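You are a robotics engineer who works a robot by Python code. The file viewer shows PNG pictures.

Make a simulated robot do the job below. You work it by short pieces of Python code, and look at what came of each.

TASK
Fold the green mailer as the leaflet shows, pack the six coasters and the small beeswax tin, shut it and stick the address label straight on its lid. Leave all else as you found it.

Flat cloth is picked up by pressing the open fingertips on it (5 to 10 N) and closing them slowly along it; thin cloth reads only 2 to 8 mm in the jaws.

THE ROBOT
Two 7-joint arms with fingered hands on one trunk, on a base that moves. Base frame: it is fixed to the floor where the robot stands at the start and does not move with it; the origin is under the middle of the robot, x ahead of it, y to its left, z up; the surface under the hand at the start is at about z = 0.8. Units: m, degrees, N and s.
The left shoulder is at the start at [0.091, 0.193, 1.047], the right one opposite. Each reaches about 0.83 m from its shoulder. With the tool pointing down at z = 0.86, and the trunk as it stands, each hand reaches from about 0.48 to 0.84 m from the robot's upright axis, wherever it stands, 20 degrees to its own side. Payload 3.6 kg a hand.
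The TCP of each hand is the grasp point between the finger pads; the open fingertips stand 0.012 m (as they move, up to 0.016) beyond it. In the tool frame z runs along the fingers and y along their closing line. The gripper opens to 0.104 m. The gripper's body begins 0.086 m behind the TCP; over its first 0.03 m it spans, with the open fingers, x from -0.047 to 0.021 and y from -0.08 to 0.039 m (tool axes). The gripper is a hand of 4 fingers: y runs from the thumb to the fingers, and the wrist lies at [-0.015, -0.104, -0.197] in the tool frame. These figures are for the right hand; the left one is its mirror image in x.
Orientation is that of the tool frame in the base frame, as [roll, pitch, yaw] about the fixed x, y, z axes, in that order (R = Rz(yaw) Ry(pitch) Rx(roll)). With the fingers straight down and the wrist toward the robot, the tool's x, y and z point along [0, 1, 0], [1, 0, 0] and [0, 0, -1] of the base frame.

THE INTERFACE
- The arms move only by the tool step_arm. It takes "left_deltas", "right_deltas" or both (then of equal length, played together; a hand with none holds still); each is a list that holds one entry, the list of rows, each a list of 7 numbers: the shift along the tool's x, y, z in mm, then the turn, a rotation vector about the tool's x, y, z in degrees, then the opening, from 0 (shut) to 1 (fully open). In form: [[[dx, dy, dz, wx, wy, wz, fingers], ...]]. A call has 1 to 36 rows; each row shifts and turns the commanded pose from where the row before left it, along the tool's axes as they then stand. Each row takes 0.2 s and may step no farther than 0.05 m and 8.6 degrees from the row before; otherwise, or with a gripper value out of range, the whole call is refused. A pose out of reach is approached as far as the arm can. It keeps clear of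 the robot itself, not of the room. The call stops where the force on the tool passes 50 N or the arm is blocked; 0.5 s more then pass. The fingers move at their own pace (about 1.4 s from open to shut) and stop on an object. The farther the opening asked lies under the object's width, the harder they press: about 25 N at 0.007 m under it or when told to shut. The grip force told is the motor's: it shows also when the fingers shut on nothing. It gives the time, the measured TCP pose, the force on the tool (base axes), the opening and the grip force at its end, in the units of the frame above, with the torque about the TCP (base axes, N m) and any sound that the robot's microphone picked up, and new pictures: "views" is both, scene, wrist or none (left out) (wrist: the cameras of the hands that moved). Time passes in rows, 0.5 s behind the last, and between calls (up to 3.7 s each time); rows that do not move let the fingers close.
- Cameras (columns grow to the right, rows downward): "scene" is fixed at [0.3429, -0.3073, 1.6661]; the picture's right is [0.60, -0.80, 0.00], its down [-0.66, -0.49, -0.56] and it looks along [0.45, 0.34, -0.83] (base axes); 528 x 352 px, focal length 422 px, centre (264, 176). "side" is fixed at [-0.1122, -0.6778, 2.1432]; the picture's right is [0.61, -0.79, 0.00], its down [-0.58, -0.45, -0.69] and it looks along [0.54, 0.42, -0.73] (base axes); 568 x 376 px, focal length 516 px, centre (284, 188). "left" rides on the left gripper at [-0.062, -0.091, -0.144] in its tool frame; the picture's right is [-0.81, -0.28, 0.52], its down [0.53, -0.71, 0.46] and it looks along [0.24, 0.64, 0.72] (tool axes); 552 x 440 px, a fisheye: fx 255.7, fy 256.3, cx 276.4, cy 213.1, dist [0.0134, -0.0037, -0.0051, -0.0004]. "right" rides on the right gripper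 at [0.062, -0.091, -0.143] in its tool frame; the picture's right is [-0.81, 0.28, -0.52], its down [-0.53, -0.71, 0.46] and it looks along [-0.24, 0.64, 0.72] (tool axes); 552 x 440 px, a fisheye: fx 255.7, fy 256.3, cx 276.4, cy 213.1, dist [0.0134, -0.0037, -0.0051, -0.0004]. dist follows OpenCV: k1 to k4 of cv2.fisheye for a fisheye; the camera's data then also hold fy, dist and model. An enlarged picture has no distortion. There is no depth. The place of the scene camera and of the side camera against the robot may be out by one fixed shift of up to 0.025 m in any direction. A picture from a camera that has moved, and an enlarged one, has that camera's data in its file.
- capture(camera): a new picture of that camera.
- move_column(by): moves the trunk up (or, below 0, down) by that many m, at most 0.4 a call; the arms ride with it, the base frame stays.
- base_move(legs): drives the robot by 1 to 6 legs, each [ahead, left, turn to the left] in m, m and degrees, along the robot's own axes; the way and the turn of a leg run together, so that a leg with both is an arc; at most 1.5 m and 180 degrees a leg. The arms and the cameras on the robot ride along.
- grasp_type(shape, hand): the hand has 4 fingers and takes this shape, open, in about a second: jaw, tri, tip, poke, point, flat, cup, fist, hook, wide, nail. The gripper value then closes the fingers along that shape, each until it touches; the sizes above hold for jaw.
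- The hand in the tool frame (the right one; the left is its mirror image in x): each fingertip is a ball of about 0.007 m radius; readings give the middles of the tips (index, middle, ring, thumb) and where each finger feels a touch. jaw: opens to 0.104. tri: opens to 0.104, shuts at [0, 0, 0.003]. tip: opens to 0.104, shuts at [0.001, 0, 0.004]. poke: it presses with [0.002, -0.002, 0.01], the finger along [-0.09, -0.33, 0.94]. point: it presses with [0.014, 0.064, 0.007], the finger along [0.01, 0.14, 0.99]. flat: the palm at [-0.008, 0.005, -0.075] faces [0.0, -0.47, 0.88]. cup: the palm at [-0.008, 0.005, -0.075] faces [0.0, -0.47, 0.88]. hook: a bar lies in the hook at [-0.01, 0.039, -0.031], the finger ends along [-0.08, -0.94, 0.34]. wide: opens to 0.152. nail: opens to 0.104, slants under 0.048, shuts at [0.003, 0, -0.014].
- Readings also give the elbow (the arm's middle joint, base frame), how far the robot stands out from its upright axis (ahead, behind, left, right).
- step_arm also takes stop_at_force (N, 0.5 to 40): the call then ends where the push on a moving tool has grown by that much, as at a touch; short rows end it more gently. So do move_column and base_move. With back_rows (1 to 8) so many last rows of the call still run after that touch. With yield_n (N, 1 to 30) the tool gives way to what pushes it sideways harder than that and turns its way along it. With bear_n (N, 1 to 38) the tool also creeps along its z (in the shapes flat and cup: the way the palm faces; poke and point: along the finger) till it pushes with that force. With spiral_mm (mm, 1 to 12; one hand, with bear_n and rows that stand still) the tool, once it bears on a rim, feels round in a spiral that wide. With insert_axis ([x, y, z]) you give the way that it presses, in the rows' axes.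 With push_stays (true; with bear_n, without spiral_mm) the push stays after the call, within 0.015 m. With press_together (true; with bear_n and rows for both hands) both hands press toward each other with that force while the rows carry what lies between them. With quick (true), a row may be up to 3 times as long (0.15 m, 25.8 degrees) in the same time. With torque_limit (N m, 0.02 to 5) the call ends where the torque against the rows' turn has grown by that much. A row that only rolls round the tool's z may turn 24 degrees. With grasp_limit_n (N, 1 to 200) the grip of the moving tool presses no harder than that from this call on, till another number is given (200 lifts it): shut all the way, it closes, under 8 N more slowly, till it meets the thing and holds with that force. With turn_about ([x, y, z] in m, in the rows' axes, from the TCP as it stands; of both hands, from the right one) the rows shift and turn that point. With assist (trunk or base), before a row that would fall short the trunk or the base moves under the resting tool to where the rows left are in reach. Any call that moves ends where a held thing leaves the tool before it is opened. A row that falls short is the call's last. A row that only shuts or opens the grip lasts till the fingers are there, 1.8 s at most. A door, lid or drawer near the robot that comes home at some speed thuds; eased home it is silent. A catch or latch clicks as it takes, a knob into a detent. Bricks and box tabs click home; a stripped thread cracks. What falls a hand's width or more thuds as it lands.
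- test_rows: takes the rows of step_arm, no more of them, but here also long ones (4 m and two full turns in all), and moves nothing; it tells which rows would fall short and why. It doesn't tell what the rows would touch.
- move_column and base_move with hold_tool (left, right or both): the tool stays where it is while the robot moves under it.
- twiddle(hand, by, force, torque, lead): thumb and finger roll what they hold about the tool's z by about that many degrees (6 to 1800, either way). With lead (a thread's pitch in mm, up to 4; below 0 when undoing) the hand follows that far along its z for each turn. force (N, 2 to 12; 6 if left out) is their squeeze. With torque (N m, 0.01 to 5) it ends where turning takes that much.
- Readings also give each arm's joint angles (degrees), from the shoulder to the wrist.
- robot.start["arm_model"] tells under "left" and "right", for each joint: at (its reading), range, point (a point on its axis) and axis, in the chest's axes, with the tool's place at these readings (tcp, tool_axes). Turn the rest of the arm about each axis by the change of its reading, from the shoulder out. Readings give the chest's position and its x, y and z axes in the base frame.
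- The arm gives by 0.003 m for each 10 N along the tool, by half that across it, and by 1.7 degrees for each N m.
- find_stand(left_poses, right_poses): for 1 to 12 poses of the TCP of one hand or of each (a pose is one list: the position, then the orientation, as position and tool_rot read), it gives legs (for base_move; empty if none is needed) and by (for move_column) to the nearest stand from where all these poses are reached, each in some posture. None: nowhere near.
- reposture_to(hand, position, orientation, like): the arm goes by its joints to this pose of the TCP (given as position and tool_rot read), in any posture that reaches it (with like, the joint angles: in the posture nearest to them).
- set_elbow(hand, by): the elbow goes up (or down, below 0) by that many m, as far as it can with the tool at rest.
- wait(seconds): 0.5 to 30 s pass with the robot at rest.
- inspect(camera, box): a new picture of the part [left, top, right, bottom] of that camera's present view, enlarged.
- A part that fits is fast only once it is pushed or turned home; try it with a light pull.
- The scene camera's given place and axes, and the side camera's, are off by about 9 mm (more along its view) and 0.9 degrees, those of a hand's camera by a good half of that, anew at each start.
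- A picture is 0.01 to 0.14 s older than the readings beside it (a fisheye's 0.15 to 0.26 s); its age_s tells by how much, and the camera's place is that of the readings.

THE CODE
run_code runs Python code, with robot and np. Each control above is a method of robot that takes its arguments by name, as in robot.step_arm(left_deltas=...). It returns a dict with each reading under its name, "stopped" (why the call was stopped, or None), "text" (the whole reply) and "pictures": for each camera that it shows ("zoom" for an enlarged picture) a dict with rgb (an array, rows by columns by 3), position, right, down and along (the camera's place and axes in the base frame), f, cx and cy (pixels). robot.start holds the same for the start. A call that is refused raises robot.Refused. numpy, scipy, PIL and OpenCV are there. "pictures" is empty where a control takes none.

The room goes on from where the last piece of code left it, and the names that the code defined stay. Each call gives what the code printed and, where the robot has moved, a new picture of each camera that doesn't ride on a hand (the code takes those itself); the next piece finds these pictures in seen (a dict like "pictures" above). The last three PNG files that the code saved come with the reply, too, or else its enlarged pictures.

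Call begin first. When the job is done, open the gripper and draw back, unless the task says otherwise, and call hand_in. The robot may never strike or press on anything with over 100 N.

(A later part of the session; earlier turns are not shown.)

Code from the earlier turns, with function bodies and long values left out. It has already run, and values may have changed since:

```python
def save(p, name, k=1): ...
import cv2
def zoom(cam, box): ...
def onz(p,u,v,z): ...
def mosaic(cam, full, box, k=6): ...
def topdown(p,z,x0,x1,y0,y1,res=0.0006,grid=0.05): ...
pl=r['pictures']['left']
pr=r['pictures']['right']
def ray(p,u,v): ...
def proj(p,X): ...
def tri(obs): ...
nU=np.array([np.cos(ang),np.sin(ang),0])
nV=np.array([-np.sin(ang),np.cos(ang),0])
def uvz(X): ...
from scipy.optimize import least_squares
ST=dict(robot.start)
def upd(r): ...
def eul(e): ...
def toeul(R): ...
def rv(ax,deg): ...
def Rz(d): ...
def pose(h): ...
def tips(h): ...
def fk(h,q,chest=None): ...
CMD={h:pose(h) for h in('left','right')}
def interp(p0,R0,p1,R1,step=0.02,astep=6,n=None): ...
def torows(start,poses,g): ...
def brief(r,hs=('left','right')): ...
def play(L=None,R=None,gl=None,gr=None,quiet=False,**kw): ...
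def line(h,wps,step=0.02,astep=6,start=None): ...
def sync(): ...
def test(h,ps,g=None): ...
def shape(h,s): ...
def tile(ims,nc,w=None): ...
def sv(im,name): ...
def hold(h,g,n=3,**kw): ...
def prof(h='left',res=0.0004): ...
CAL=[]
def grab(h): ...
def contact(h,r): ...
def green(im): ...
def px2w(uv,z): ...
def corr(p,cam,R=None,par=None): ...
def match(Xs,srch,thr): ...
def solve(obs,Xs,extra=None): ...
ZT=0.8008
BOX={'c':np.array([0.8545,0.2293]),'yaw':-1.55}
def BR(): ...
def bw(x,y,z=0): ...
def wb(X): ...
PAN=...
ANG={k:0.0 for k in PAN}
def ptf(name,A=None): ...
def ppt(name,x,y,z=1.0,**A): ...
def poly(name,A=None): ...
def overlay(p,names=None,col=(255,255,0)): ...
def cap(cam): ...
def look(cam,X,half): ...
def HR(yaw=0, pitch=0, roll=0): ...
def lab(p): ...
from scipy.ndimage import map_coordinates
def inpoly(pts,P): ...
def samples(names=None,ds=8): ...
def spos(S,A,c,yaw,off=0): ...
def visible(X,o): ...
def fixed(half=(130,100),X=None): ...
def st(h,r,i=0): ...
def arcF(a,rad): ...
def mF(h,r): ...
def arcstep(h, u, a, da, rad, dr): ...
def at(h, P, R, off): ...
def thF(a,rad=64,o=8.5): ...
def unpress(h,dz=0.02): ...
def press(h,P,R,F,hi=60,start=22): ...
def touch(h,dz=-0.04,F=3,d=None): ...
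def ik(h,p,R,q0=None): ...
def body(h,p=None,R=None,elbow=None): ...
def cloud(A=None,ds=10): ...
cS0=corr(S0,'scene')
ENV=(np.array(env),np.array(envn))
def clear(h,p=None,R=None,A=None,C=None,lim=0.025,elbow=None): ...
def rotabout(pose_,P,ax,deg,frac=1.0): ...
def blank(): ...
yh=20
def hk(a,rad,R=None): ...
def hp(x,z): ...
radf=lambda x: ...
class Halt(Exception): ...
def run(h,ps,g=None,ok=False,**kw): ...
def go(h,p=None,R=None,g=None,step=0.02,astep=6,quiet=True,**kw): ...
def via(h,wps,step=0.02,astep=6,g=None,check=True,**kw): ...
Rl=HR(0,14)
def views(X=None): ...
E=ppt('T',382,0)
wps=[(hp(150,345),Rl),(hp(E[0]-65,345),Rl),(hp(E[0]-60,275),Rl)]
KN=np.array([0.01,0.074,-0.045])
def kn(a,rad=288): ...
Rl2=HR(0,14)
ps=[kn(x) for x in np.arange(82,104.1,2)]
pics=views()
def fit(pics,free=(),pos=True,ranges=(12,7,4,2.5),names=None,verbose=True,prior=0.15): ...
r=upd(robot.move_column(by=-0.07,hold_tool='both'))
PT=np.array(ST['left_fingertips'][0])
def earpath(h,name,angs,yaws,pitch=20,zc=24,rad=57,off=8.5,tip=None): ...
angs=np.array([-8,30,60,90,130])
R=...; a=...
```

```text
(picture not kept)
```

```python
cpl=corr(pl,'left',eul(robot.start['left_tool_rot']))
for nm_,p,u,v in[('foot scene',cS0,76,311),('foot left',cpl,347.5,395),('foot2 left',cpl,272,396)]:
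    X=onz(p,u,v,0); print(nm_,X,uvz(X))
print(uvz(np.array(ST['left_elbow'])))
p=look('side',np.array([0.35,0.62,1.15]),70); im=p['rgb'].copy()
for v,col in((0.62,(255,255,0)),(0.93,(0,255,255))):
  for u in(0.05,0.08,0.11):
    P=np.array([nU*u+nV*v+[0,0,z] for z in(0.6,1.6)]); cv2.polylines(im,[proj(p,P).astype(np.int32)],False,col,1)
p2=look('scene',np.array([0.28,0.57,0.3]),90); im2=p2['rgb'].copy()
for v,col in((0.62,(255,255,0)),(0.93,(0,255,255))):
  for u in(0.05,0.08,0.11):
    P=np.array([nU*u+nV*v+[0,0,z] for z in(0.0,1.0)]); cv2.polylines(im2,[proj(p2,P).astype(np.int32)],False,col,1)
p3=corr(CAL[5][2],'left',CAL[5][1][1]); im3=p3['rgb'].copy()
for v,col in((0.62,(255,255,0)),(0.93,(0,255,255))):
  for u in(0.05,0.08,0.11):
    P=np.array([nU*u+nV*v+[0,0,z] for z in np.linspace(0,0.9,10)]); cv2.polylines(im3,[proj(p3,P).astype(np.int32)],False,col,1)
sv(tile([im,cv2.resize(im3[300:440,150:400],None,fx=2.5,fy=2.5,interpolation=cv2.INTER_CUBIC)],2),'a.png')
```

```text
foot scene [0.2944 0.5504 0.    ] [0.1013 0.6159 0.    ]
foot left [0.2856 0.5533 0.    ] [0.092  0.6158 0.    ]
foot2 left [0.4014 0.9435 0.    ] [0.0759 1.0226 0.    ]
[0.1739 0.7764 1.223 ]
at 507 s; pictures: a.png
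```

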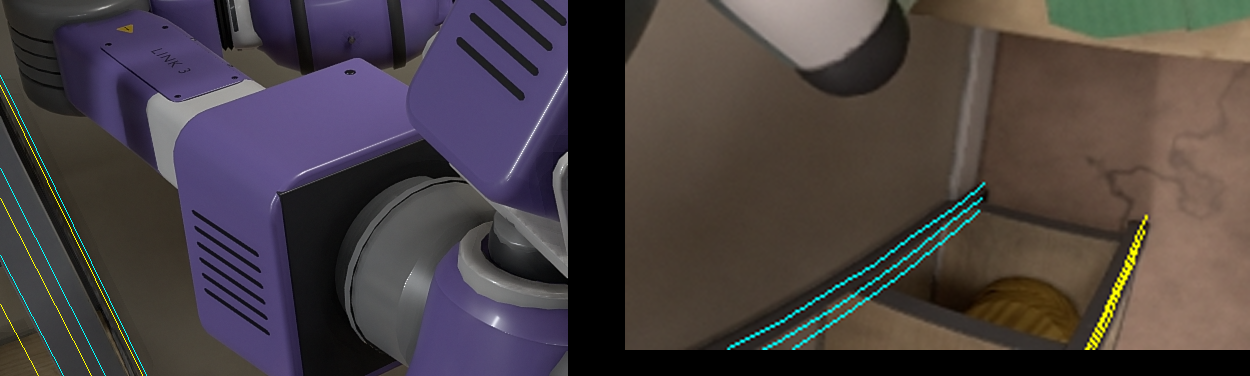

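```python
e=[nU*0.10+nV*v+[0,0,z] for v in np.arange(0.61,0.96,0.02) for z in np.arange(0.7,1.7,0.03)]
ENV=(np.concatenate([ENV[0],e]),np.concatenate([ENV[1],['shelf']*len(e)]))
def elb(): print('  elbows L uvz',uvz(np.array(ST['left_elbow'])).round(3),'R',ST['right_elbow'])
go('left',bw(-10,260,170),HR(-35,10)); elb()
r=upd(robot.base_move(legs=[[0.03,-0.03,0]],hold_tool='both')); sync(); print(ST['robot x, y, heading']); elb()
def pinchF(h,y,pitch=0,F=14,s=60):
    P=bw(*ppt('F',-76.5-s,y)); R=HR(0,pitch)
    via(h,[(P+[0,0,0.075],R)],g=0.4); go(h,P,step=0.01)
    r=hold(h,0.0,2,grasp_limit_n=F); st(h,r); return r
go('right',bw(-80,-150,150),HR(10,2),g=0.4)
pinchF('right',-38,2)
p,R=CMD['right']; d=np.array([0.015,-0.07,0.0005]); r=go('right',p+d,Rz(1)@R,step=0.004); st('right',r); BOX['c']=BOX['c']+d[:2]
hold('right',0.4,4); go('right',CMD['right'][0]+[0,0,0.075]); elb()
pics=views(); fit(pics,['F','B','lid'],ranges=(20,12,7,4,2.5))
sv(tile([overlay(p) for p in pics],4,380),'a.png')
```

```text
elbows L uvz [0.188 0.779 1.219] R [0.5314, -0.3057, 1.2024]
[0.3783, 0.1406, 0.5]
  elbows L uvz [0.196 0.748 1.228] R [0.5721, -0.3305, 1.1945]
  right p [0.7534, 0.0217, 0.9355] e [177.9, -0.4, 116.1] F [0.4, 0.7, -0.7] w 0.0409 gf 0.1 q [100.0, 64.2, -101.6, 143.8, 31.7, -61.9, 68.2]
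  >> ['right hand out of reach, approached as far as the arm can: row 2 (row 2: joint 4 at its end (1 is at the shoulder); short by 0.008 m and 2.0 degrees)', "right joints allow a turn about the tool's z of: [0.0, -240.0]"]
Traceback (most recent call last):
  File "code47", line 10, in <module>
    go('right',bw(-80,-150,150),HR(10,2),g=0.4)
    ~~^^^^^^^^^^^^^^^^^^^^^^^^^^^^^^^^^^^^^^^^^
  File "code39", line 7, in go
    def go(h,p=None,R=None,g=None,step=0.02,astep=6,quiet=True,**kw): return run(h,line(h,[(p,R)],step,astep),g,quiet=quiet,**kw)
                                                                             ~~~^^^^^^^^^^^^^^^^^^^^^^^^^^^^^^^^^^^^^^^^^^^^^^^^^
  File "code39", line 5, in run
    brief(r,[h]); raise Halt('stopped/short')
                  ^^^^^^^^^^^^^^^^^^^^^^^^^^^
Halt: stopped/short
at 512 s; pictures: scene, side
```

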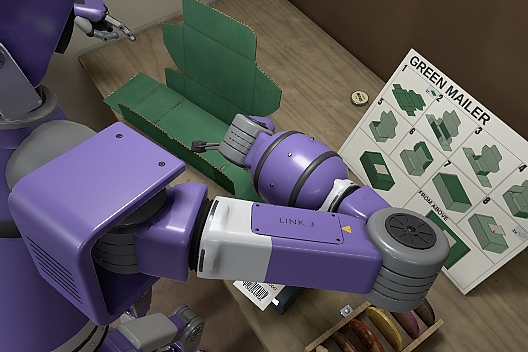

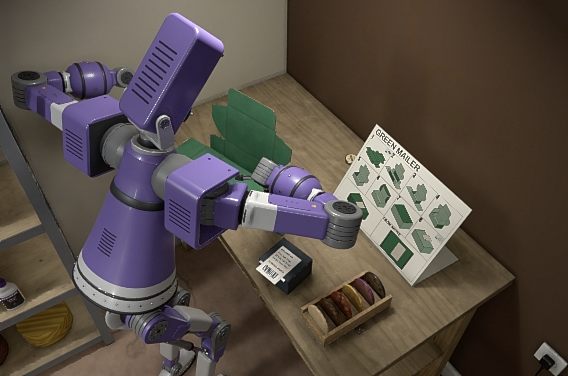

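```python
go('left',bw(60,270,170),HR(-30,5)); elb()
r=upd(robot.move_column(by=0.06,hold_tool='both')); sync(); print(ST['chest position']); elb()
via('right',[(bw(-70,-120,150),HR(15,0))],g=0.4)
pinchF('right',-38,0)
p,R=CMD['right']; d=np.array([0.02,-0.07,0.0005]); r=via('right',[(p+d,Rz(1)@R)],step=0.004); st('right',r); BOX['c']=BOX['c']+d[:2]
hold('right',0.4,4); go('right',CMD['right'][0]+[0.0,0,0.06]); elb()
pics=views(); fit(pics,['F','B','lid'],ranges=(20,12,7,4,2.5))
sv(tile([overlay(p) for p in pics],4,380),'a.png')
```

```text
elbows L uvz [0.26  0.766 1.209] R [0.5973, -0.3186, 1.1819]
[0.3848, 0.1407, 1.2947]
  elbows L uvz [0.278 0.76  1.258] R [0.5841, -0.3013, 1.2302]
   tcp [-79.2 -37.2  62. ] tip [-73.9 -32.6  57.9] F [ 0.1 -0.1 -0.2] touch [array([-78.5, -32.6,  58. ]), array([-78.8, -47.9,  57.8]), array([-80.5, -64.6,  60.8]), array([-82.2, -37.3,  59. ])]
   tcp [ -54.9 -105.2   61.3] tip [-50.1 -99.6  57.9] F [-0.4 -0.  -0.3] touch [array([-54.2, -99.8,  57.3]), array([ -54.3, -115.6,   57.1]), array([ -56.1, -132.8,   62. ]), array([ -57.8, -104.3,   57.9])]
  elbows L uvz [0.279 0.756 1.259] R [0.6636, -0.1687, 1.1643]
fit [0.8144 0.1598] -4.93 {'F': 91.5, 'B': 88.0, 'lid': -1.2} n 1104 inl 803
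at 530 s; pictures: scene, side, a.png
```

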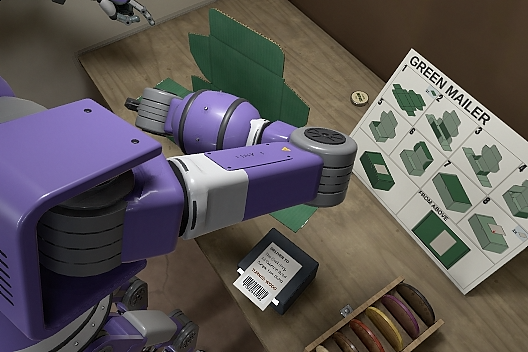

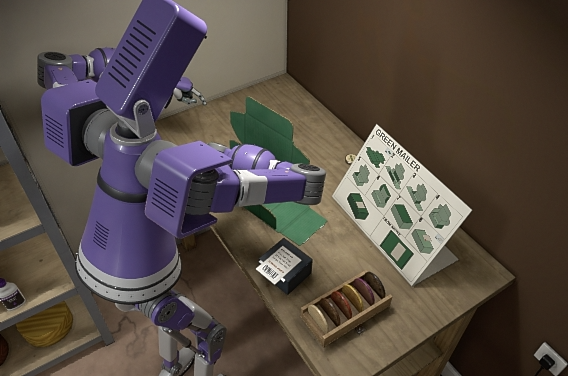

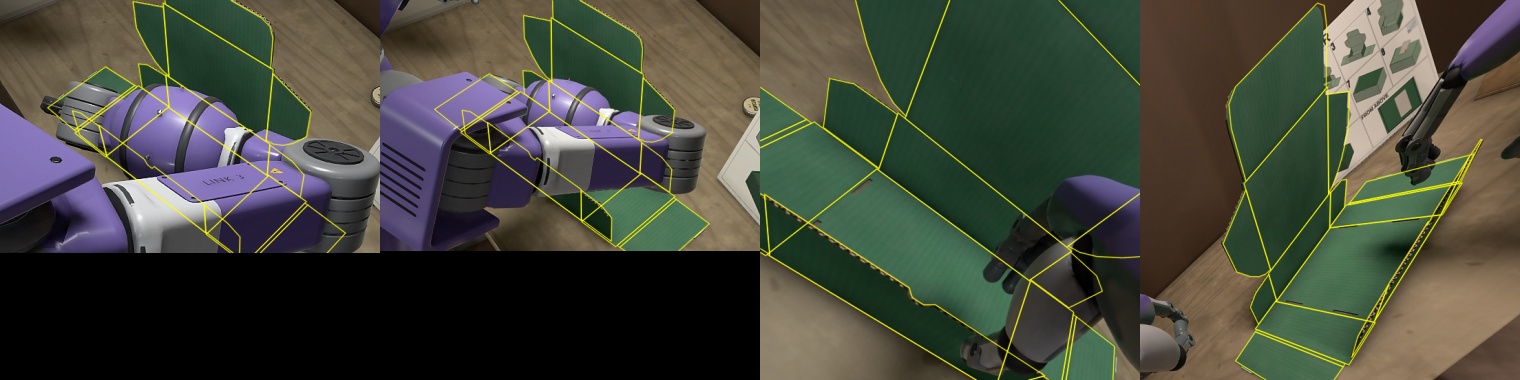

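```python
Rr=HR(72,2)
via('right',[(bw(-30,-40,135),HR(40,2)),(bw(-8,-35,120),Rr)],g=1.0); print(clear('right')); 
r=press('right',bw(-8,-35,0),Rr,20,60); st('right',r); elb(); print(clear('right',lim=0.04))
angs=np.array([-12,30,60,90,130]); 
for nm_,yw in(('Fl',[-45,-58,-70,-80,-88]),('Bl',[-66,-66,-64,-62,-58])):
    q=None
    for a,(p,R) in zip(angs,earpath('left',nm_,angs,yw,tip=PT)):
        q,e=ik('left',p,R,q); el=fk('left',q)[2][3]; print(nm_,a,q.round(),round(e,1),uvz(el).round(2),clear('left',p,R,A={nm_:max(a,0)},elbow=el,lim=0.02))
blank()
```

```text
{}
   tcp [ -5.2 -33.8  12.1] tip [ 7.7 22.  11. ] F [-2.6 -3.3 19.6] touch [None, array([23. , 23.2,  2.7]), None, array([-23.1, -90. ,   3. ])]
  elbows L uvz [0.279 0.756 1.259] R [0.6831, -0.1674, 1.2066]
{'palm-lid': 34, 'thenar-F': 34}
Fl -12 [  73.   68. -128.   96.   59.   27.   -2.] 0.1 [0.29 0.75 1.21] {}
Fl 30 [  87.   55. -143.   80.   43.   39.   21.] 0.0 [0.36 0.73 1.22] {}
Fl 60 [  87.   43. -147.   65.   35.   50.   31.] 0.0 [0.42 0.71 1.21] {}
Fl 90 [  85.   34. -147.   53.   29.   59.   37.] 0.0 [0.45 0.68 1.19] {}
Fl 130 [  85.   29. -147.   51.   25.   61.   38.] 0.0 [0.48 0.66 1.19] {}
Bl -12 [  64.   24.  -59.   12.  131.  -68. -117.] 13.0 [0.47 0.62 1.12] {}
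Bl 30 [  56.   34.  -59.   31.  133.  -65. -111.] 0.0 [0.41 0.66 1.11] {}
Bl 60 [  49.   43.  -59.   53.  133.  -53. -104.] 0.0 [0.36 0.68 1.1 ] {}
Bl 90 [ 45.  46. -60.  65. 132. -44. -98.] 0.0 [0.34 0.69 1.1 ] {}
Bl 130 [ 45.  46. -64.  73. 129. -33. -91.] 0.0 [0.34 0.68 1.1 ] {}
at 539 s; pictures: scene, side, a.png
```

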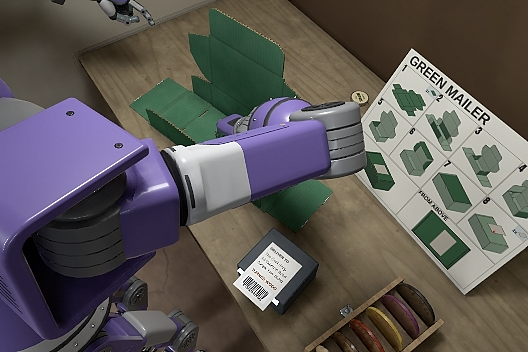

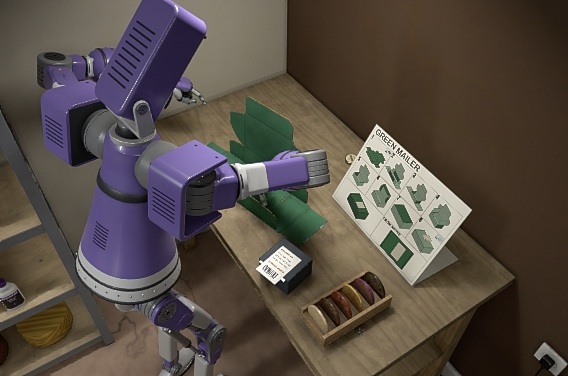

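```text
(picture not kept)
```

```python
def ear(h,name,yw,amax,tip,a0=-14,back=70,pitch=20,**k):
    Y=lambda a: np.interp(a,[-12,30,60,90,130],yw)
    P=lambda A: earpath(h,name,A,[Y(a) for a in A],pitch=pitch,tip=tip,**k)
    A=list(np.arange(a0,amax+0.1,3.5))+[amax]
    for part in (A[:14],A[14:28],A[28:]):
        if not len(part): continue
        ps=P(part); r=run(h,ps+ps[-1:]*2,quiet=True); print(round(part[-1]),end=''); st(h,r)
    ps=P(np.arange(amax-4,back-0.1,-4)); r=run(h,ps+ps[-1:]*3,quiet=True); return P
ywF=[-45,-58,-70,-80,-88]
p,R=earpath('left','Fl',[-16],[-45],tip=PT)[0]
via('left',[(p+BR()@[-0.005,0.02,0.10],R)]); elb(); via('left',[(p,R)],0.012); elb(); print(wb(tips('left')[0]))
ear('left','Fl',ywF,126,PT); elb()
ANG['Fl']=90; pics=views(bw(-20,100,40)); fit(pics,['F','Fl','B'],ranges=(20,12,7,4,2.5))
sv(tile([overlay(p) for p in pics],4,380),'a.png')
```

```text
elbows L uvz [0.178 0.739 1.236] R [0.6846, -0.1671, 1.2076]
  elbows L uvz [0.174 0.694 1.129] R [0.6852, -0.1641, 1.2081]
[-99.0449 173.0369  23.7096]
32   tcp [-71.5 229.9   3.8] tip [-52.5 170.8  25.6] F [-1.4  0.7 -0.3] touch [array([-44.8, 166.9,  23.3]), None, None, None]
80   tcp [-20.2 197.9   2.9] tip [-20.2 137.6  23.9] F [-0.   0.4 -0.5] touch [array([-15.4, 129.5,  22.3]), None, None, None]
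126   tcp [-13.2 151.7   2.8] tip [-23.4  94.2  23.1] F [0.4 1.4 0.3] touch [array([-27.2,  85.9,  19.8]), None, None, None]
  elbows L uvz [0.332 0.681 1.089] R [0.6876, -0.1653, 1.2074]
fit [0.8139 0.1599] -4.69 {'F': 89.5, 'Fl': 89.3, 'B': 87.9} n 1157 inl 695
at 561 s; pictures: scene, side, a.png
```

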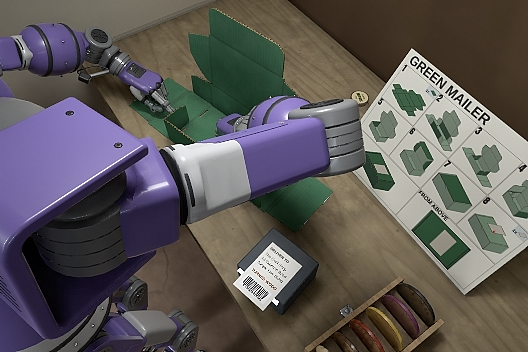

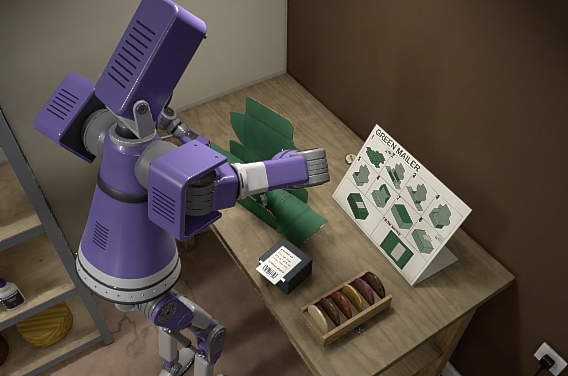

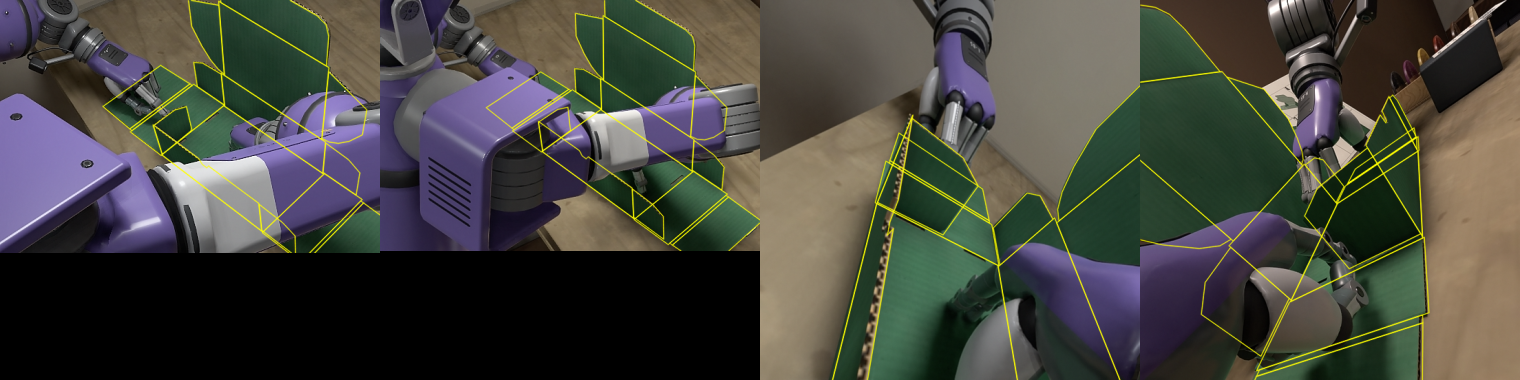

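```python
ear('left','Fl',ywF,131,PT,a0=100,back=66)
ywB=[-66,-66,-64,-62,-58]
r=upd(robot.move_column(by=-0.06,hold_tool='both')); sync(); elb()
p,R=earpath('left','Bl',[-13],[-66],tip=PT)[0]
def tp(h,x,y,z,R,tip): return at(h,bw(x,y,z),R,tip),R
wps=[tp('left',-10,200,35,HR(-68,20),PT),tp('left',50,215,32,R,PT),tp('left',97,212,28,R,PT),(p,R)]
via('left',wps,0.012); elb(); print(wb(tips('left')[0]),clear('left'))
ear('left','Bl',ywB,130,PT,a0=-12,back=62); elb()
ANG['Bl']=92; ANG['Fl']=92; pics=views(bw(10,100,40)); fit(pics,['F','Fl','B','Bl','lid'],ranges=(20,12,7,4,2.5))
sv(tile([overlay(p) for p in pics],4,380),'a.png')
```

```text
131   tcp [-16.4 146.    1.6] tip [-26.8  87.5  22.5] F [ 0.9  1.7 -0.2] touch [array([-32.6,  79.7,  19.4]), None, None, None]
  elbows L uvz [0.298 0.723 1.061] R [0.7006, -0.2109, 1.1638]
  elbows L uvz [0.404 0.694 1.044] R [0.6992, -0.2108, 1.163]
[ 98.249  169.0973  22.6907] {}
34   tcp [ 40.5 227.    3.1] tip [ 50.6 167.8  24.6] F [ 1.1  0.9 -1.4] touch [array([ 46.2, 162.5,  23.2]), None, None, None]
82   tcp [  5.7 191.6   4.2] tip [ 21.2 133.1  26.2] F [-0.3  1.2 -0.1] touch [array([ 19.3, 124.7,  22.1]), None, None, None]
130   tcp [  6.3 143.5   3.7] tip [25.1 87.8 24.5] F [-0.2  0.6 -0.1] touch [array([31.4, 83.1, 20.9]), None, None, None]
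  elbows L uvz [0.321 0.721 1.054] R [0.7028, -0.2102, 1.1629]
fit [0.8127 0.1595] -4.21 {'F': 87.1, 'Fl': 95.8, 'B': 90.5, 'Bl': 91.2, 'lid': -1.9} n 1154 inl 768
at 590 s; pictures: scene, side, a.png
```

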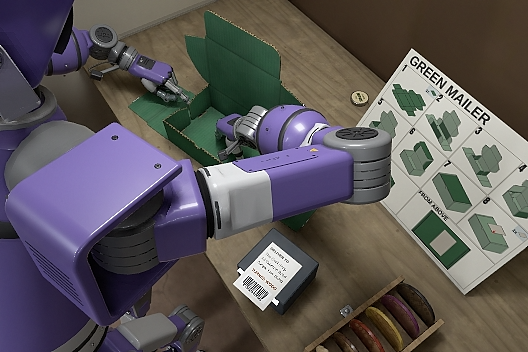

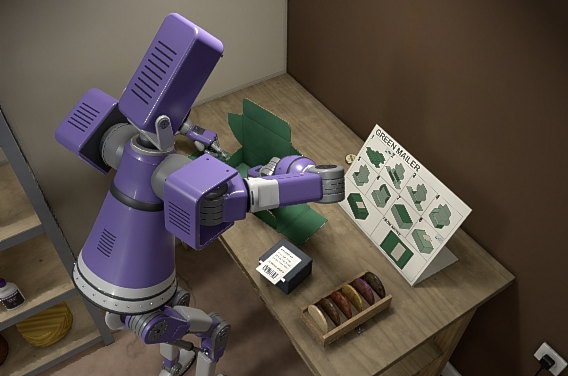

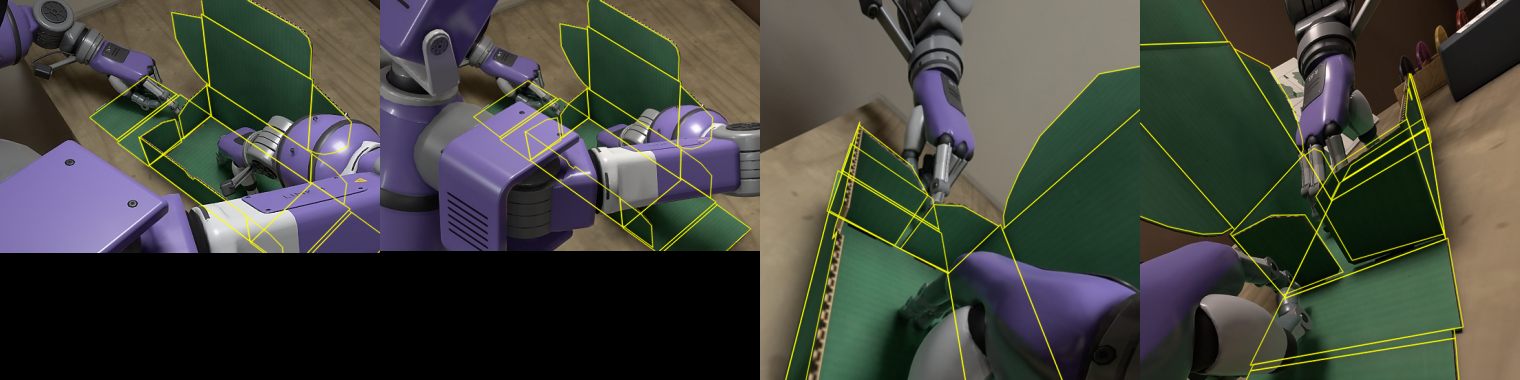

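```python
z1=look('scene',np.array([0.59,-0.13,0.85]),55); z2=look('side',np.array([0.59,-0.13,0.85]),50)
z3=look('scene',np.array([0.58,-0.35,0.85]),88); z4=look('side',np.array([0.58,-0.35,0.85]),66)
sv(tile([z1,z2,z3,z4],2),'a.png')
```

```text
at 593 s; pictures: a.png
```

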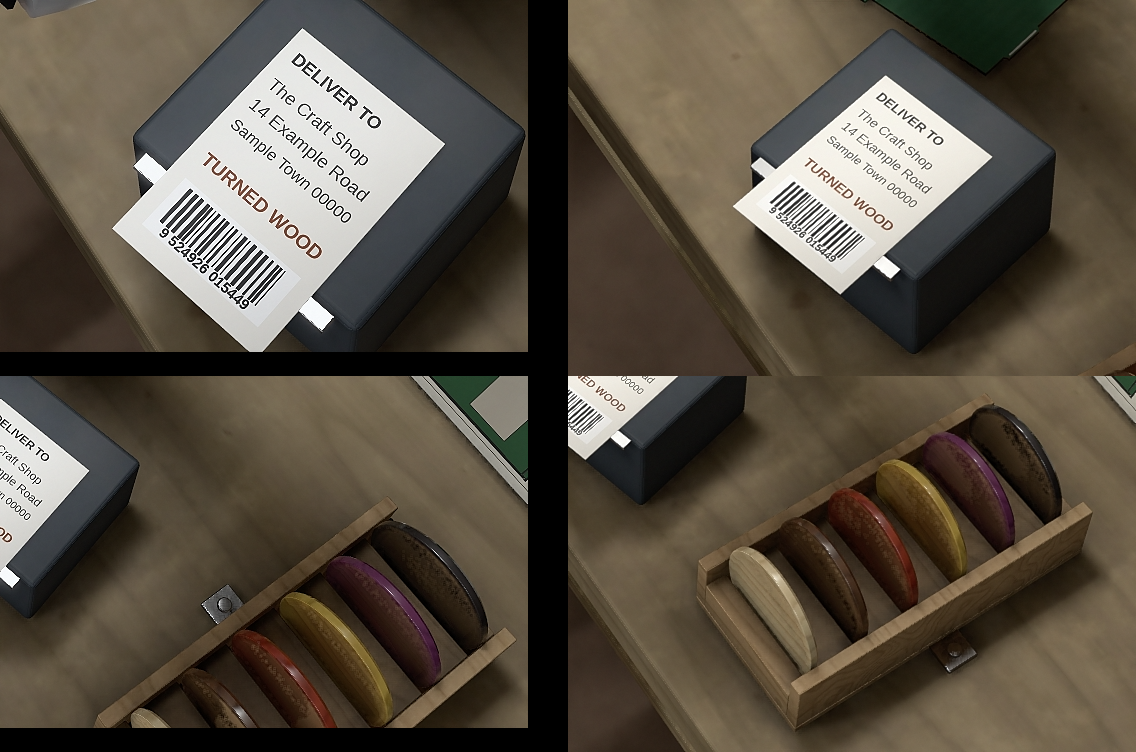

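```python
cpr=corr(pr,'right',eul(robot.start['right_tool_rot']))
LAB=[]
for a,b,c,d in[((303,29),(886,75),(458,411),(897,232)),((445,144),(993,157),(539,472),(949,205)),(None,(841,294),(473,599),(1029,278)),((113,228),(733,207),(374,534),(979,313))]:
    o=[(z2,b[0]-568,b[1]),(cpr,c[0]/2,c[1]/2),(cpl,d[0]/2,d[1]/2)]+([(z1,*a)] if a else []); X,e=tri(o); LAB.append(X); print(X,e)
LAB=np.array(LAB); zl=LAB[:,2].mean()
print([onz(z2,u-568,v,zl).round(3) for u,v in[(893,28),(1056,150),(922,277),(750,150)]])
print('rack',tri([(z3,390,497-376),(z4,988-568,395-376)]),tri([(z3,507,628-376),(z4,1084-568,503-376)]))
m=ENV[1]!='block'; ENV=(ENV[0][m],ENV[1][m])
e=[[x,y,zl] for x in np.arange(0.52,0.675,0.012) for y in np.arange(-0.215,-0.08,0.012)]; ENV=(np.concatenate([ENV[0],e]),np.concatenate([ENV[1],['block']*len(e)]))
e=[nU*u+nV*v+[0,0,0.9] for u in np.arange(0.56,0.81,0.015) for v in np.arange(-0.2,-0.09,0.015)]; ENV=(np.concatenate([ENV[0],e]),np.concatenate([ENV[1],['coasters']*len(e)]))
PTR=PT*[-1,1,1]
for nm_,yw in(('Fr',[45,58,70,80,88]),('Br',[66,66,64,62,58])):
  for pt in(20,10):
    q=None
    for a,(p,R) in zip(angs,earpath('right',nm_,angs,yw,tip=PTR,pitch=pt)):
        q,e=ik('right',p,R,q); el=fk('right',q)[2][3]; print(nm_,pt,a,q.round(),round(e,1),el.round(2),clear('right',p,R,A={nm_:max(a,0)},elbow=el,lim=0.04))
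blank()
```

```text
[ 0.6416 -0.1124  0.8796] [0.0003, 0.0008, 0.0004, 0.0001]
[ 0.636  -0.1868  0.8763] [0.0003, 0.0019, 0.0012, 0.0006]
[ 0.5237 -0.176   0.8746] [0.0006, 0.0019, 0.0016]
[ 0.5281 -0.102   0.8786] [0.0002, 0.0017, 0.003, 0.0015]
[array([ 0.669, -0.095,  0.877]), array([ 0.659, -0.21 ,  0.877]), array([ 0.555, -0.202,  0.877]), array([ 0.561, -0.086,  0.877])]
rack (array([ 0.747 , -0.3511,  0.8494]), [0.0001, 0.0001]) (array([ 0.7117, -0.4464,  0.8517]), [0.0003, 0.0003])
Fr 20 -12 [  79.   80. -127.  127.  -70.  -29.  121.] 0.2 [ 0.49 -0.36  1.17] {'wrist-block': 23, 'flange-block': 0, 'palm-block': 3, 'thenar-block': -5, 'cam-block': 13}
Fr 20 30 [ 103.   74. -142.  116. -106.  -18.  161.] 0.1 [ 0.54 -0.35  1.19] {'wrist-block': 24, 'flange-block': 2, 'palm-block': 12, 'thenar-block': 6, 'cam-block': 13}
Fr 20 60 [ 110.   64. -147.  110. -115.  -20.  172.] 15.2 [ 0.59 -0.32  1.19] {'wrist-block': 34, 'cam-block': 14}
Fr 20 90 [ 111.   56. -147.  107. -116.  -20.  172.] 29.6 [ 0.63 -0.3   1.2 ] {'cam-block': 17}
Fr 20 130 [ 112.   48. -147.  106. -116.  -19.  172.] 34.1 [ 0.66 -0.27  1.2 ] {'cam-block': 29}
Fr 10 -12 [  76.   83. -115.  134.  -27.  -24.   82.] 0.2 [ 0.48 -0.36  1.18] {'flange-block': 26, 'palm-block': 18, 'thenar-block': -13}
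Fr 10 30 [ 106.   76. -137.  122.  -18.   -5.   77.] 0.1 [ 0.53 -0.35  1.19] {'flange-block': 30, 'palm-block': 36, 'thenar-block': 7}
Fr 10 60 [ 111.   67. -137.  111.  -19.    8.   78.] 0.0 [ 0.58 -0.33  1.2 ] {}
Fr 10 90 [ 111.   58. -135.  104.  -19.   17.   77.] 0.0 [ 0.62 -0.31  1.2 ] {}
Fr 10 130 [ 110.   51. -134.  101.  -19.   20.   77.] 0.0 [ 0.65 -0.28  1.2 ] {}
Br 20 -12 [ 107.   51. -139.   79.   33.   32.   40.] 0.0 [ 0.65 -0.28  1.18] {'palm-Br': 34}
Br 20 30 [ 107.   58. -138.   89.   33.   27.   35.] 0.0 [ 0.62 -0.3   1.18] {'cam-block': 36}
Br 20 60 [ 103.   62. -132.   98.   36.   19.   28.] 0.0 [ 0.6  -0.32  1.18] {'cam-block': 18}
Br 20 90 [  93.   64. -120.  104.   41.   10.   21.] 0.0 [ 0.58 -0.32  1.16] {'cam-block': 14}
Br 20 130 [ 71.  62. -93. 107.  34.  -4.  23.] 0.1 [ 0.57 -0.31  1.11] {'palm-Wr': 30, 'thenar-Fr': 36, 'cam-block': 19}
Br 10 -12 [ 117.   48. -147.   85.   25.   23.   53.] 0.1 [ 0.66 -0.27  1.22] {'palm-Br': 33}
Br 10 30 [ 118.   54. -147.   95.   23.   17.   49.] 0.0 [ 0.64 -0.29  1.22] {'palm-Br': 38}
Br 10 60 [ 115.   59. -142.  103.   24.    8.   46.] 0.0 [ 0.62 -0.31  1.21] {}
Br 10 90 [ 109.   60. -133.  109.   23.   -1.   46.] 0.0 [ 0.61 -0.31  1.19] {'palm-Wr': 34}
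Br 10 130 [ 100.   58. -121.  111.   19.  -11.   51.] 0.0 [ 0.62 -0.3   1.17] {'palm-Wr': 21}
at 593 s; pictures: a.png
```

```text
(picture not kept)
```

```python
p,R=CMD['left']; go('left',p+BR()@[-0.01,0.03,0.0],step=0.008); via('left',[(bw(0,300,140),HR(-45,10)),(bw(70,340,190),HR(-25,5))]); elb()
unpress('right'); via('right',[(bw(-8,-35,125),None)]); 
r=upd(robot.move_column(by=0.06,hold_tool='both')); sync(); elb()
via('right',[(bw(-76,-38,135),HR(0,0))],g=0.4)
pinchF('right',-38,1)
p,R=CMD['right']; d=np.array([0.008,0.11,0.0005]); r=via('right',[(p+d,Rz(4)@R)],step=0.005); st('right',r); BOX['c']=BOX['c']+d[:2]; BOX['yaw']+=2
hold('right',0.4,4); go('right',CMD['right'][0]+[0.0,0,0.06]); via('right',[(bw(-40,-200,170),HR(35,5))]); elb()
pics=views(); fit(pics,['F','B','lid','Fl','Bl'],ranges=(20,12,7,4,2.5))
sv(tile([overlay(p) for p in pics],4,380),'a.png')
```

```text
elbows L uvz [0.297 0.762 1.159] R [0.7022, -0.2096, 1.1637]
  elbows L uvz [0.3   0.743 1.198] R [0.6811, -0.2001, 1.2831]
   tcp [-78.9 -38.1  60.9] tip [-74.8 -32.9  58. ] F [0.  0.7 0.8] touch [array([-78.8, -32.3,  58.5]), array([-80.1, -48.5,  56.6]), None, array([-82.4, -38.6,  58.3])]
   tcp [-80.5  72.8  61.2] tip [-76.   77.8  58.3] F [-0.2 -0.8  1.1] touch [array([-79.1,  78.8,  58.3]), array([-84.6,  63.8,  57. ]), None, array([-84.4,  71.2,  58.7])]
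  elbows L uvz [0.299 0.741 1.197] R [0.6124, -0.2777, 1.2325]
fit [0.8207 0.2565] -5.27 {'F': 85.4, 'B': 93.3, 'lid': -7.3, 'Fl': 92.0, 'Bl': 95.3} n 467 inl 218
at 623 s; pictures: scene, side, a.png
```

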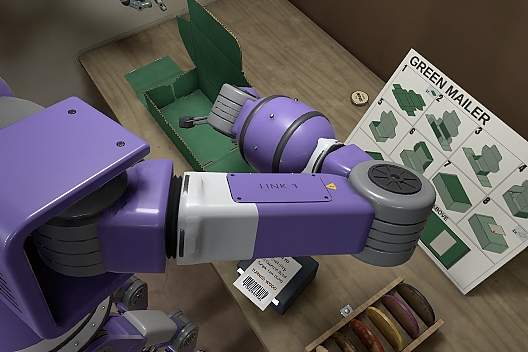

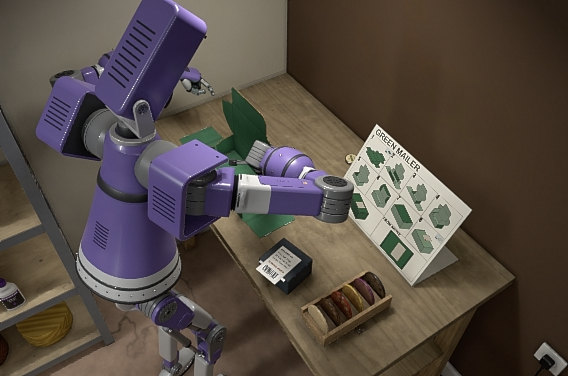

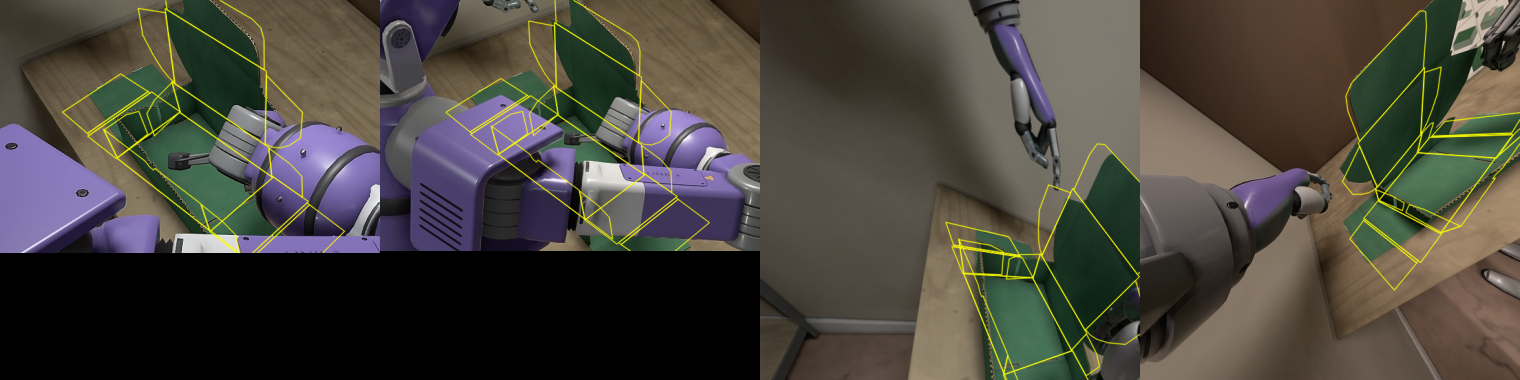

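```python
from scipy.optimize import minimize
def masks(p):
    if 'mk' not in p:
        im=cv2.resize(p['rgb'],None,fx=0.25,fy=0.25,interpolation=cv2.INTER_AREA).astype(np.float32)+4
        g=(im[...,1]>1.17*im[...,0])&(im[...,1]>1.05*im[...,2]); w=(im[...,0]>1.08*im[...,1])&(im[...,1]>1.08*im[...,2])
        p['mk']=g.astype(np.float32)-w.astype(np.float32)
    return p['mk']
def coarse(pics,free=(),yaws=(0,),pos=True):
    x0=np.array([BOX['c'][0]*1000,BOX['c'][1]*1000,BOX['yaw']]+[ANG[k] for k in free]); cache={}
    def f(x):
        if not pos: x=np.r_[x0[:3],x[3:]]
        key=tuple(x[3:])
        if key not in cache:
            A={**ANG,**dict(zip(free,x[3:]))}; L=[]
            for n in PAN:
                R,t=ptf(n,A); L.append(np.c_[np.array(PAN[n][3]),np.ones(len(PAN[n][3]))]@R.T+t)
            cache[key]=(np.concatenate(L),np.cumsum([len(l) for l in L])[:-1])
        V,sp=cache[key]; V=(V@Rz(x[2]).T+[x[0],x[1],ZT*1000])/1000; s=0
        for p in pics:
            M=masks(p); im=np.zeros(M.shape,np.uint8); uv=np.clip(proj(p,V)*0.25,-2000,2000)
            for P in np.split(uv,sp): cv2.fillPoly(im,[np.round(P*16).astype(np.int32)],255,cv2.LINE_AA,4)
            s-=(M*im).sum()/255
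        return s
    best=None
    for y in yaws:
        xs=x0.copy(); xs[2]+=y; sim=np.array([xs]+[xs+np.eye(len(xs))[i]*(20 if i<2 else 8) for i in range(len(xs))])
        s=minimize(f,xs,method='Nelder-Mead',options=dict(initial_simplex=sim,xatol=0.3,fatol=0.5,maxfev=400))
        if best is None or s.fun<best.fun: best=s
    x=best.x
    if pos: BOX['c']=x[:2]/1000; BOX['yaw']=float(x[2])
    ANG.update(zip(free,x[3:]))
ANG.update(F=88,B=88,lid=-1,Fl=95,Bl=92)
coarse(pics,yaws=(0,-15)); fit(pics,['F','B','lid','Fl','Bl'])
sv(tile([overlay(p) for p in pics],4,380),'a.png')
```

```text
fit [0.8196 0.2523] -17.91 {'F': 88.7, 'B': 90.9, 'lid': -1.2, 'Fl': 97.3, 'Bl': 92.0} n 1500 inl 979
at 623 s; pictures: a.png
```

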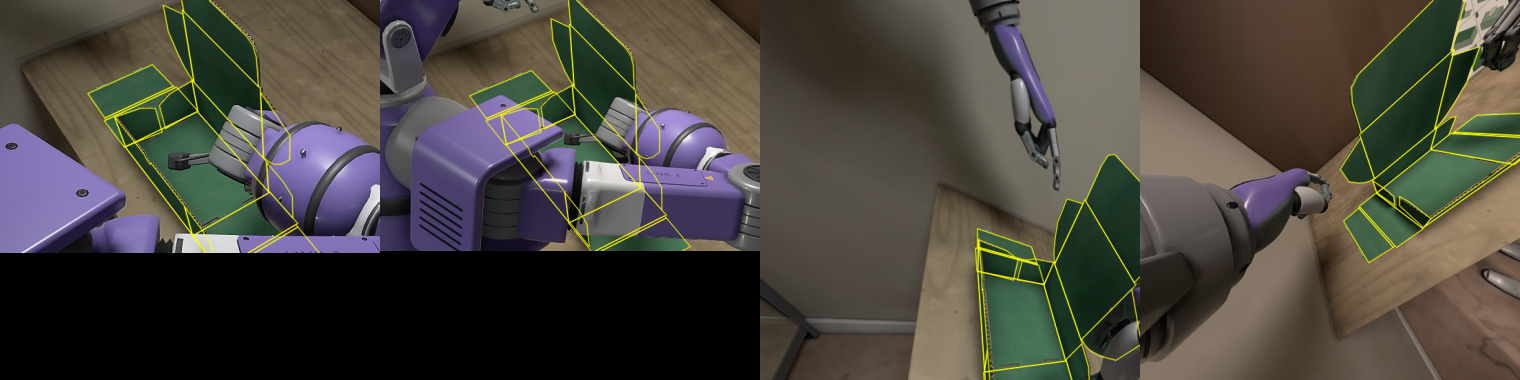

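```python
shape('left','jaw'); shape('right','point'); upd(robot.wait(seconds=0.7)); PTR=np.array(ST['right_fingertips'][0]); print(PTR)
Rl=HR(-70,2)
wps=[(bw(-20,220,170),HR(-50,5)),(bw(-10,28,125),Rl)]
print(clear('left',*wps[1]),clear('left',bw(-10,28,12),Rl,lim=0.04))
via('left',wps); elb()
r=press('left',bw(-10,28,0),Rl,20,60); st('left',r); elb(); print(clear('left',lim=0.04))
for nm_,yw in(('Fr',[50,60,70,80,88]),('Br',[66,66,64,62,58])):
    q=None
    for a,(p,R) in zip(angs,earpath('right',nm_,angs,yw,tip=PTR,pitch=17)):
        q,e=ik('right',p,R,q); el=fk('right',q)[2][3]; print(nm_,a,q.round(),round(e,1),el.round(2),clear('right',p,R,A={nm_:max(a,0)},elbow=el,lim=0.04))
blank()
```

```text
[ 0.0133  0.0621 -0.0005]
{} {'flange-Fl': 38, 'palm-lid': 33, 'thenar-F': 33}
  elbows L uvz [0.374 0.697 1.136] R [0.6131, -0.2789, 1.2297]
   tcp [-11.6  30.1  10.8] tip [  2.7 -26.8   9.8] F [-2.5  0.9 21. ] touch [None, array([ 18.7, -25.8,   2.3]), None, array([-37.9,  90.6,   1.8])]
  elbows L uvz [0.385 0.663 1.093] R [0.6132, -0.2784, 1.2321]
{'flange-Fl': 36, 'palm-lid': 35, 'thenar-F': 31}
Fr -12 [  50.   49. -114.  121.  -42.  -57.   98.] 0.1 [ 0.53 -0.27  1.11] {}
Fr 30 [  59.   54. -114.  116.  -41.  -37.   99.] 0.0 [ 0.55 -0.29  1.14] {'wrist-block': 39}
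Fr 60 [  65.   52. -113.  108.  -42.  -21.  100.] 0.0 [ 0.57 -0.28  1.16] {'wrist-block': 37}
Fr 90 [  67.   48. -109.   99.  -44.   -6.  100.] 0.0 [ 0.59 -0.26  1.15] {}
Fr 130 [  69.   41. -108.   93.  -44.    2.  100.] 0.0 [ 0.61 -0.23  1.15] {}
Br -12 [ 60.  51. -94.  88.  11.  -1.  49.] 0.1 [ 0.57 -0.27  1.14] {'palm-Br': 34, 'cam-block': 37}
Br 30 [ 51.  53. -86.  96.   6.  -6.  49.] 0.0 [ 0.54 -0.28  1.13] {}
Br 60 [ 44.  52. -80. 101.   1. -14.  50.] 0.0 [ 0.52 -0.28  1.11] {'wrist-block': 37}
Br 90 [ 41.  48. -77. 103.  -2. -20.  52.] 0.0 [ 0.52 -0.26  1.09] {}
Br 130 [ 41.  40. -76. 101.  -3. -28.  53.] 0.0 [ 0.53 -0.23  1.07] {'palm-Wr': 27, 'thenar-Fr': 35}
at 637 s; pictures: scene, side, a.png
```

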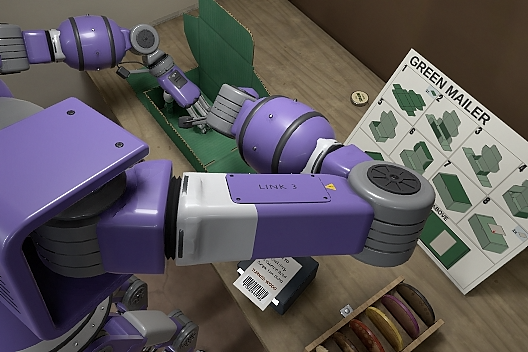

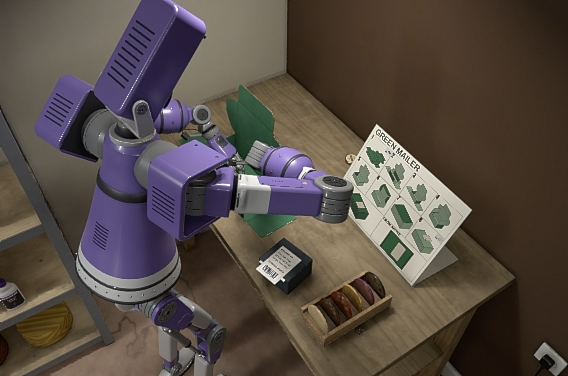

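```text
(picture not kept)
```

```python
r=upd(robot.base_move(legs=[[-0.05,0.01,0]],hold_tool='both')); sync(); print(ST['robot x, y, heading']); elb()
fit(views(),['F','B','lid'])
ywF=[55,62,70,80,88]; ywB=[68,68,66,62,58]
p,R=earpath('right','Fr',[-16],[55],tip=PTR,pitch=17)[0]
via('right',[(p+BR()@[-0.005,-0.01,0.11],R)]); elb(); print(clear('right',p,R,lim=0.04)); via('right',[(p,R)],0.012); print(wb(tips('right')[0]),clear('right',lim=0.04))
ear('right','Fr',ywF,129,PTR,back=64,pitch=17); elb()
ANG['Fr']=92; pics=views(bw(-10,-100,40)); fit(pics,['F','Fr','B'],ranges=(20,12,7,4,2.5))
sv(tile([overlay(p) for p in pics],4,380),'a.png')
```

```text
[0.3305, 0.1553, 0.6]
  elbows L uvz [0.387 0.623 1.1  ] R [0.5731, -0.261, 1.2386]
fit [0.8216 0.2521] -17.16 {'F': 88.3, 'B': 84.7, 'lid': 1.5} n 888 inl 590
  elbows L uvz [0.385 0.624 1.103] R [0.4722, -0.3095, 1.1769]
{}
[ -99.0948 -170.9878   22.6078] {}
32   tcp [ -70.5 -231.3    6.4] tip [ -54.4 -173.    24.7] F [-1.3 -1.5  0. ] touch [array([ -47.6, -167.6,   21.8]), None, None, None]
80   tcp [ -22.7 -196.1    7.5] tip [ -22.1 -134.5   26. ] F [-0.5 -0.8  0. ] touch [array([ -24.9, -127.5,   22.6]), None, None, None]
129   tcp [ -15.7 -149.     5.4] tip [-27.  -87.9  23.3] F [ 0.1 -0.2  0. ] touch [array([-30.5, -82.4,  19.1]), None, None, None]
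  elbows L uvz [0.383 0.629 1.098] R [0.5224, -0.2628, 1.1434]
fit [0.8212 0.2521] -17.05 {'F': 89.7, 'Fr': 89.8, 'B': 82.8} n 1232 inl 725
at 665 s; pictures: scene, side, a.png
```

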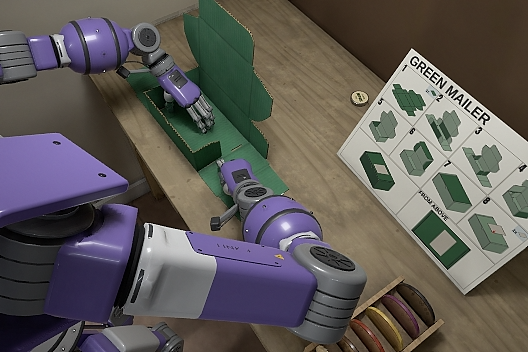

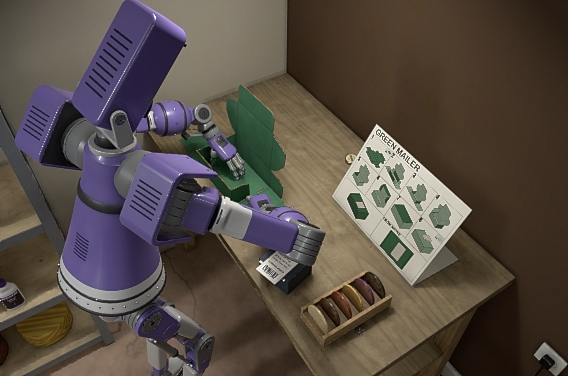

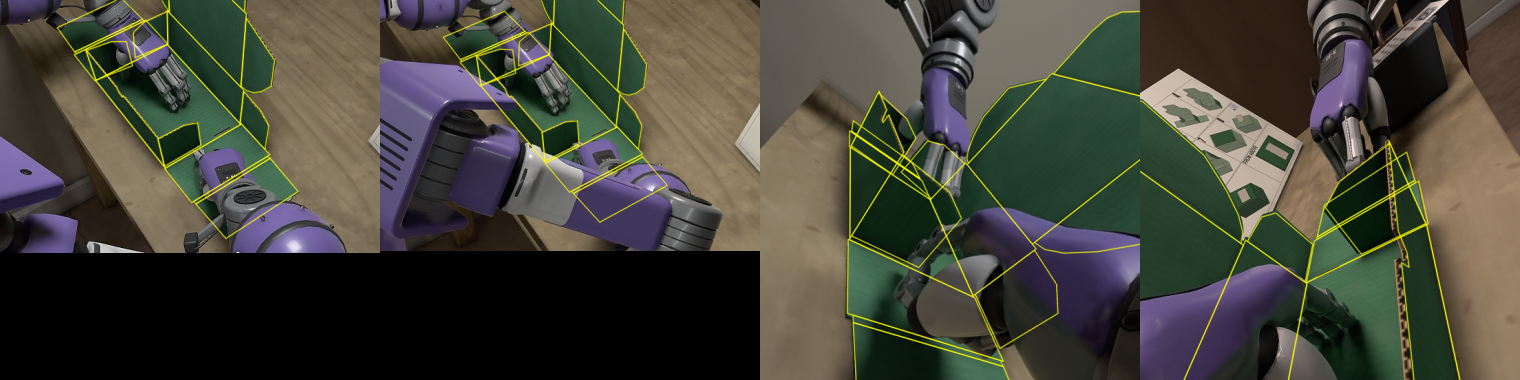

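```python
p,R=earpath('right','Br',[-13],[68],tip=PTR,pitch=17)[0]
wps=[tp('right',-10,-200,35,HR(68,17),PTR),tp('right',50,-215,32,R,PTR),tp('right',97,-212,28,R,PTR),(p,R)]
print([clear('right',*w,lim=0.02) for w in wps])
via('right',wps,0.012); elb(); print(wb(tips('right')[0]),clear('right'))
ear('right','Br',ywB,131,PTR,a0=-12,back=62,pitch=17); elb()
p,R=CMD['right']; go('right',p+BR()@[-0.015,-0.03,0.02],step=0.008)
ANG['Br']=92; pics=views(bw(10,-100,40)); fit(pics,['F','Fr','B','Br','lid'],ranges=(20,12,7,4,2.5))
sv(tile([overlay(p) for p in pics],4,380),'a.png')
```

```text
[{}, {}, {}, {}]
  elbows L uvz [0.385 0.628 1.102] R [0.5459, -0.2343, 1.1352]
[  97.5276 -169.4405   23.1032] {}
34   tcp [  42.5 -230.3    4.2] tip [  52.9 -169.    22.8] F [ 1.4 -0.3 -0.8] touch [array([  49.1, -163.8,   20.6]), None, None, None]
82   tcp [   5.8 -192.9    8.1] tip [  20.7 -132.8   27.2] F [ 0.3 -0.   0. ] touch [array([  18.6, -125.2,   23.9]), None, None, None]
131   tcp [   7.2 -144.8    6.7] tip [ 27.4 -87.2  24. ] F [-0.3 -1.4  0.9] touch [array([ 32.6, -82.8,  21.6]), None, None, None]
  elbows L uvz [0.388 0.623 1.102] R [0.5351, -0.2509, 1.1485]
fit [0.8216 0.2517] -17.21 {'F': 91.7, 'Fr': 91.9, 'B': 89.6, 'Br': 87.9, 'lid': -1.0} n 1391 inl 894
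at 687 s; pictures: scene, side, a.png
```

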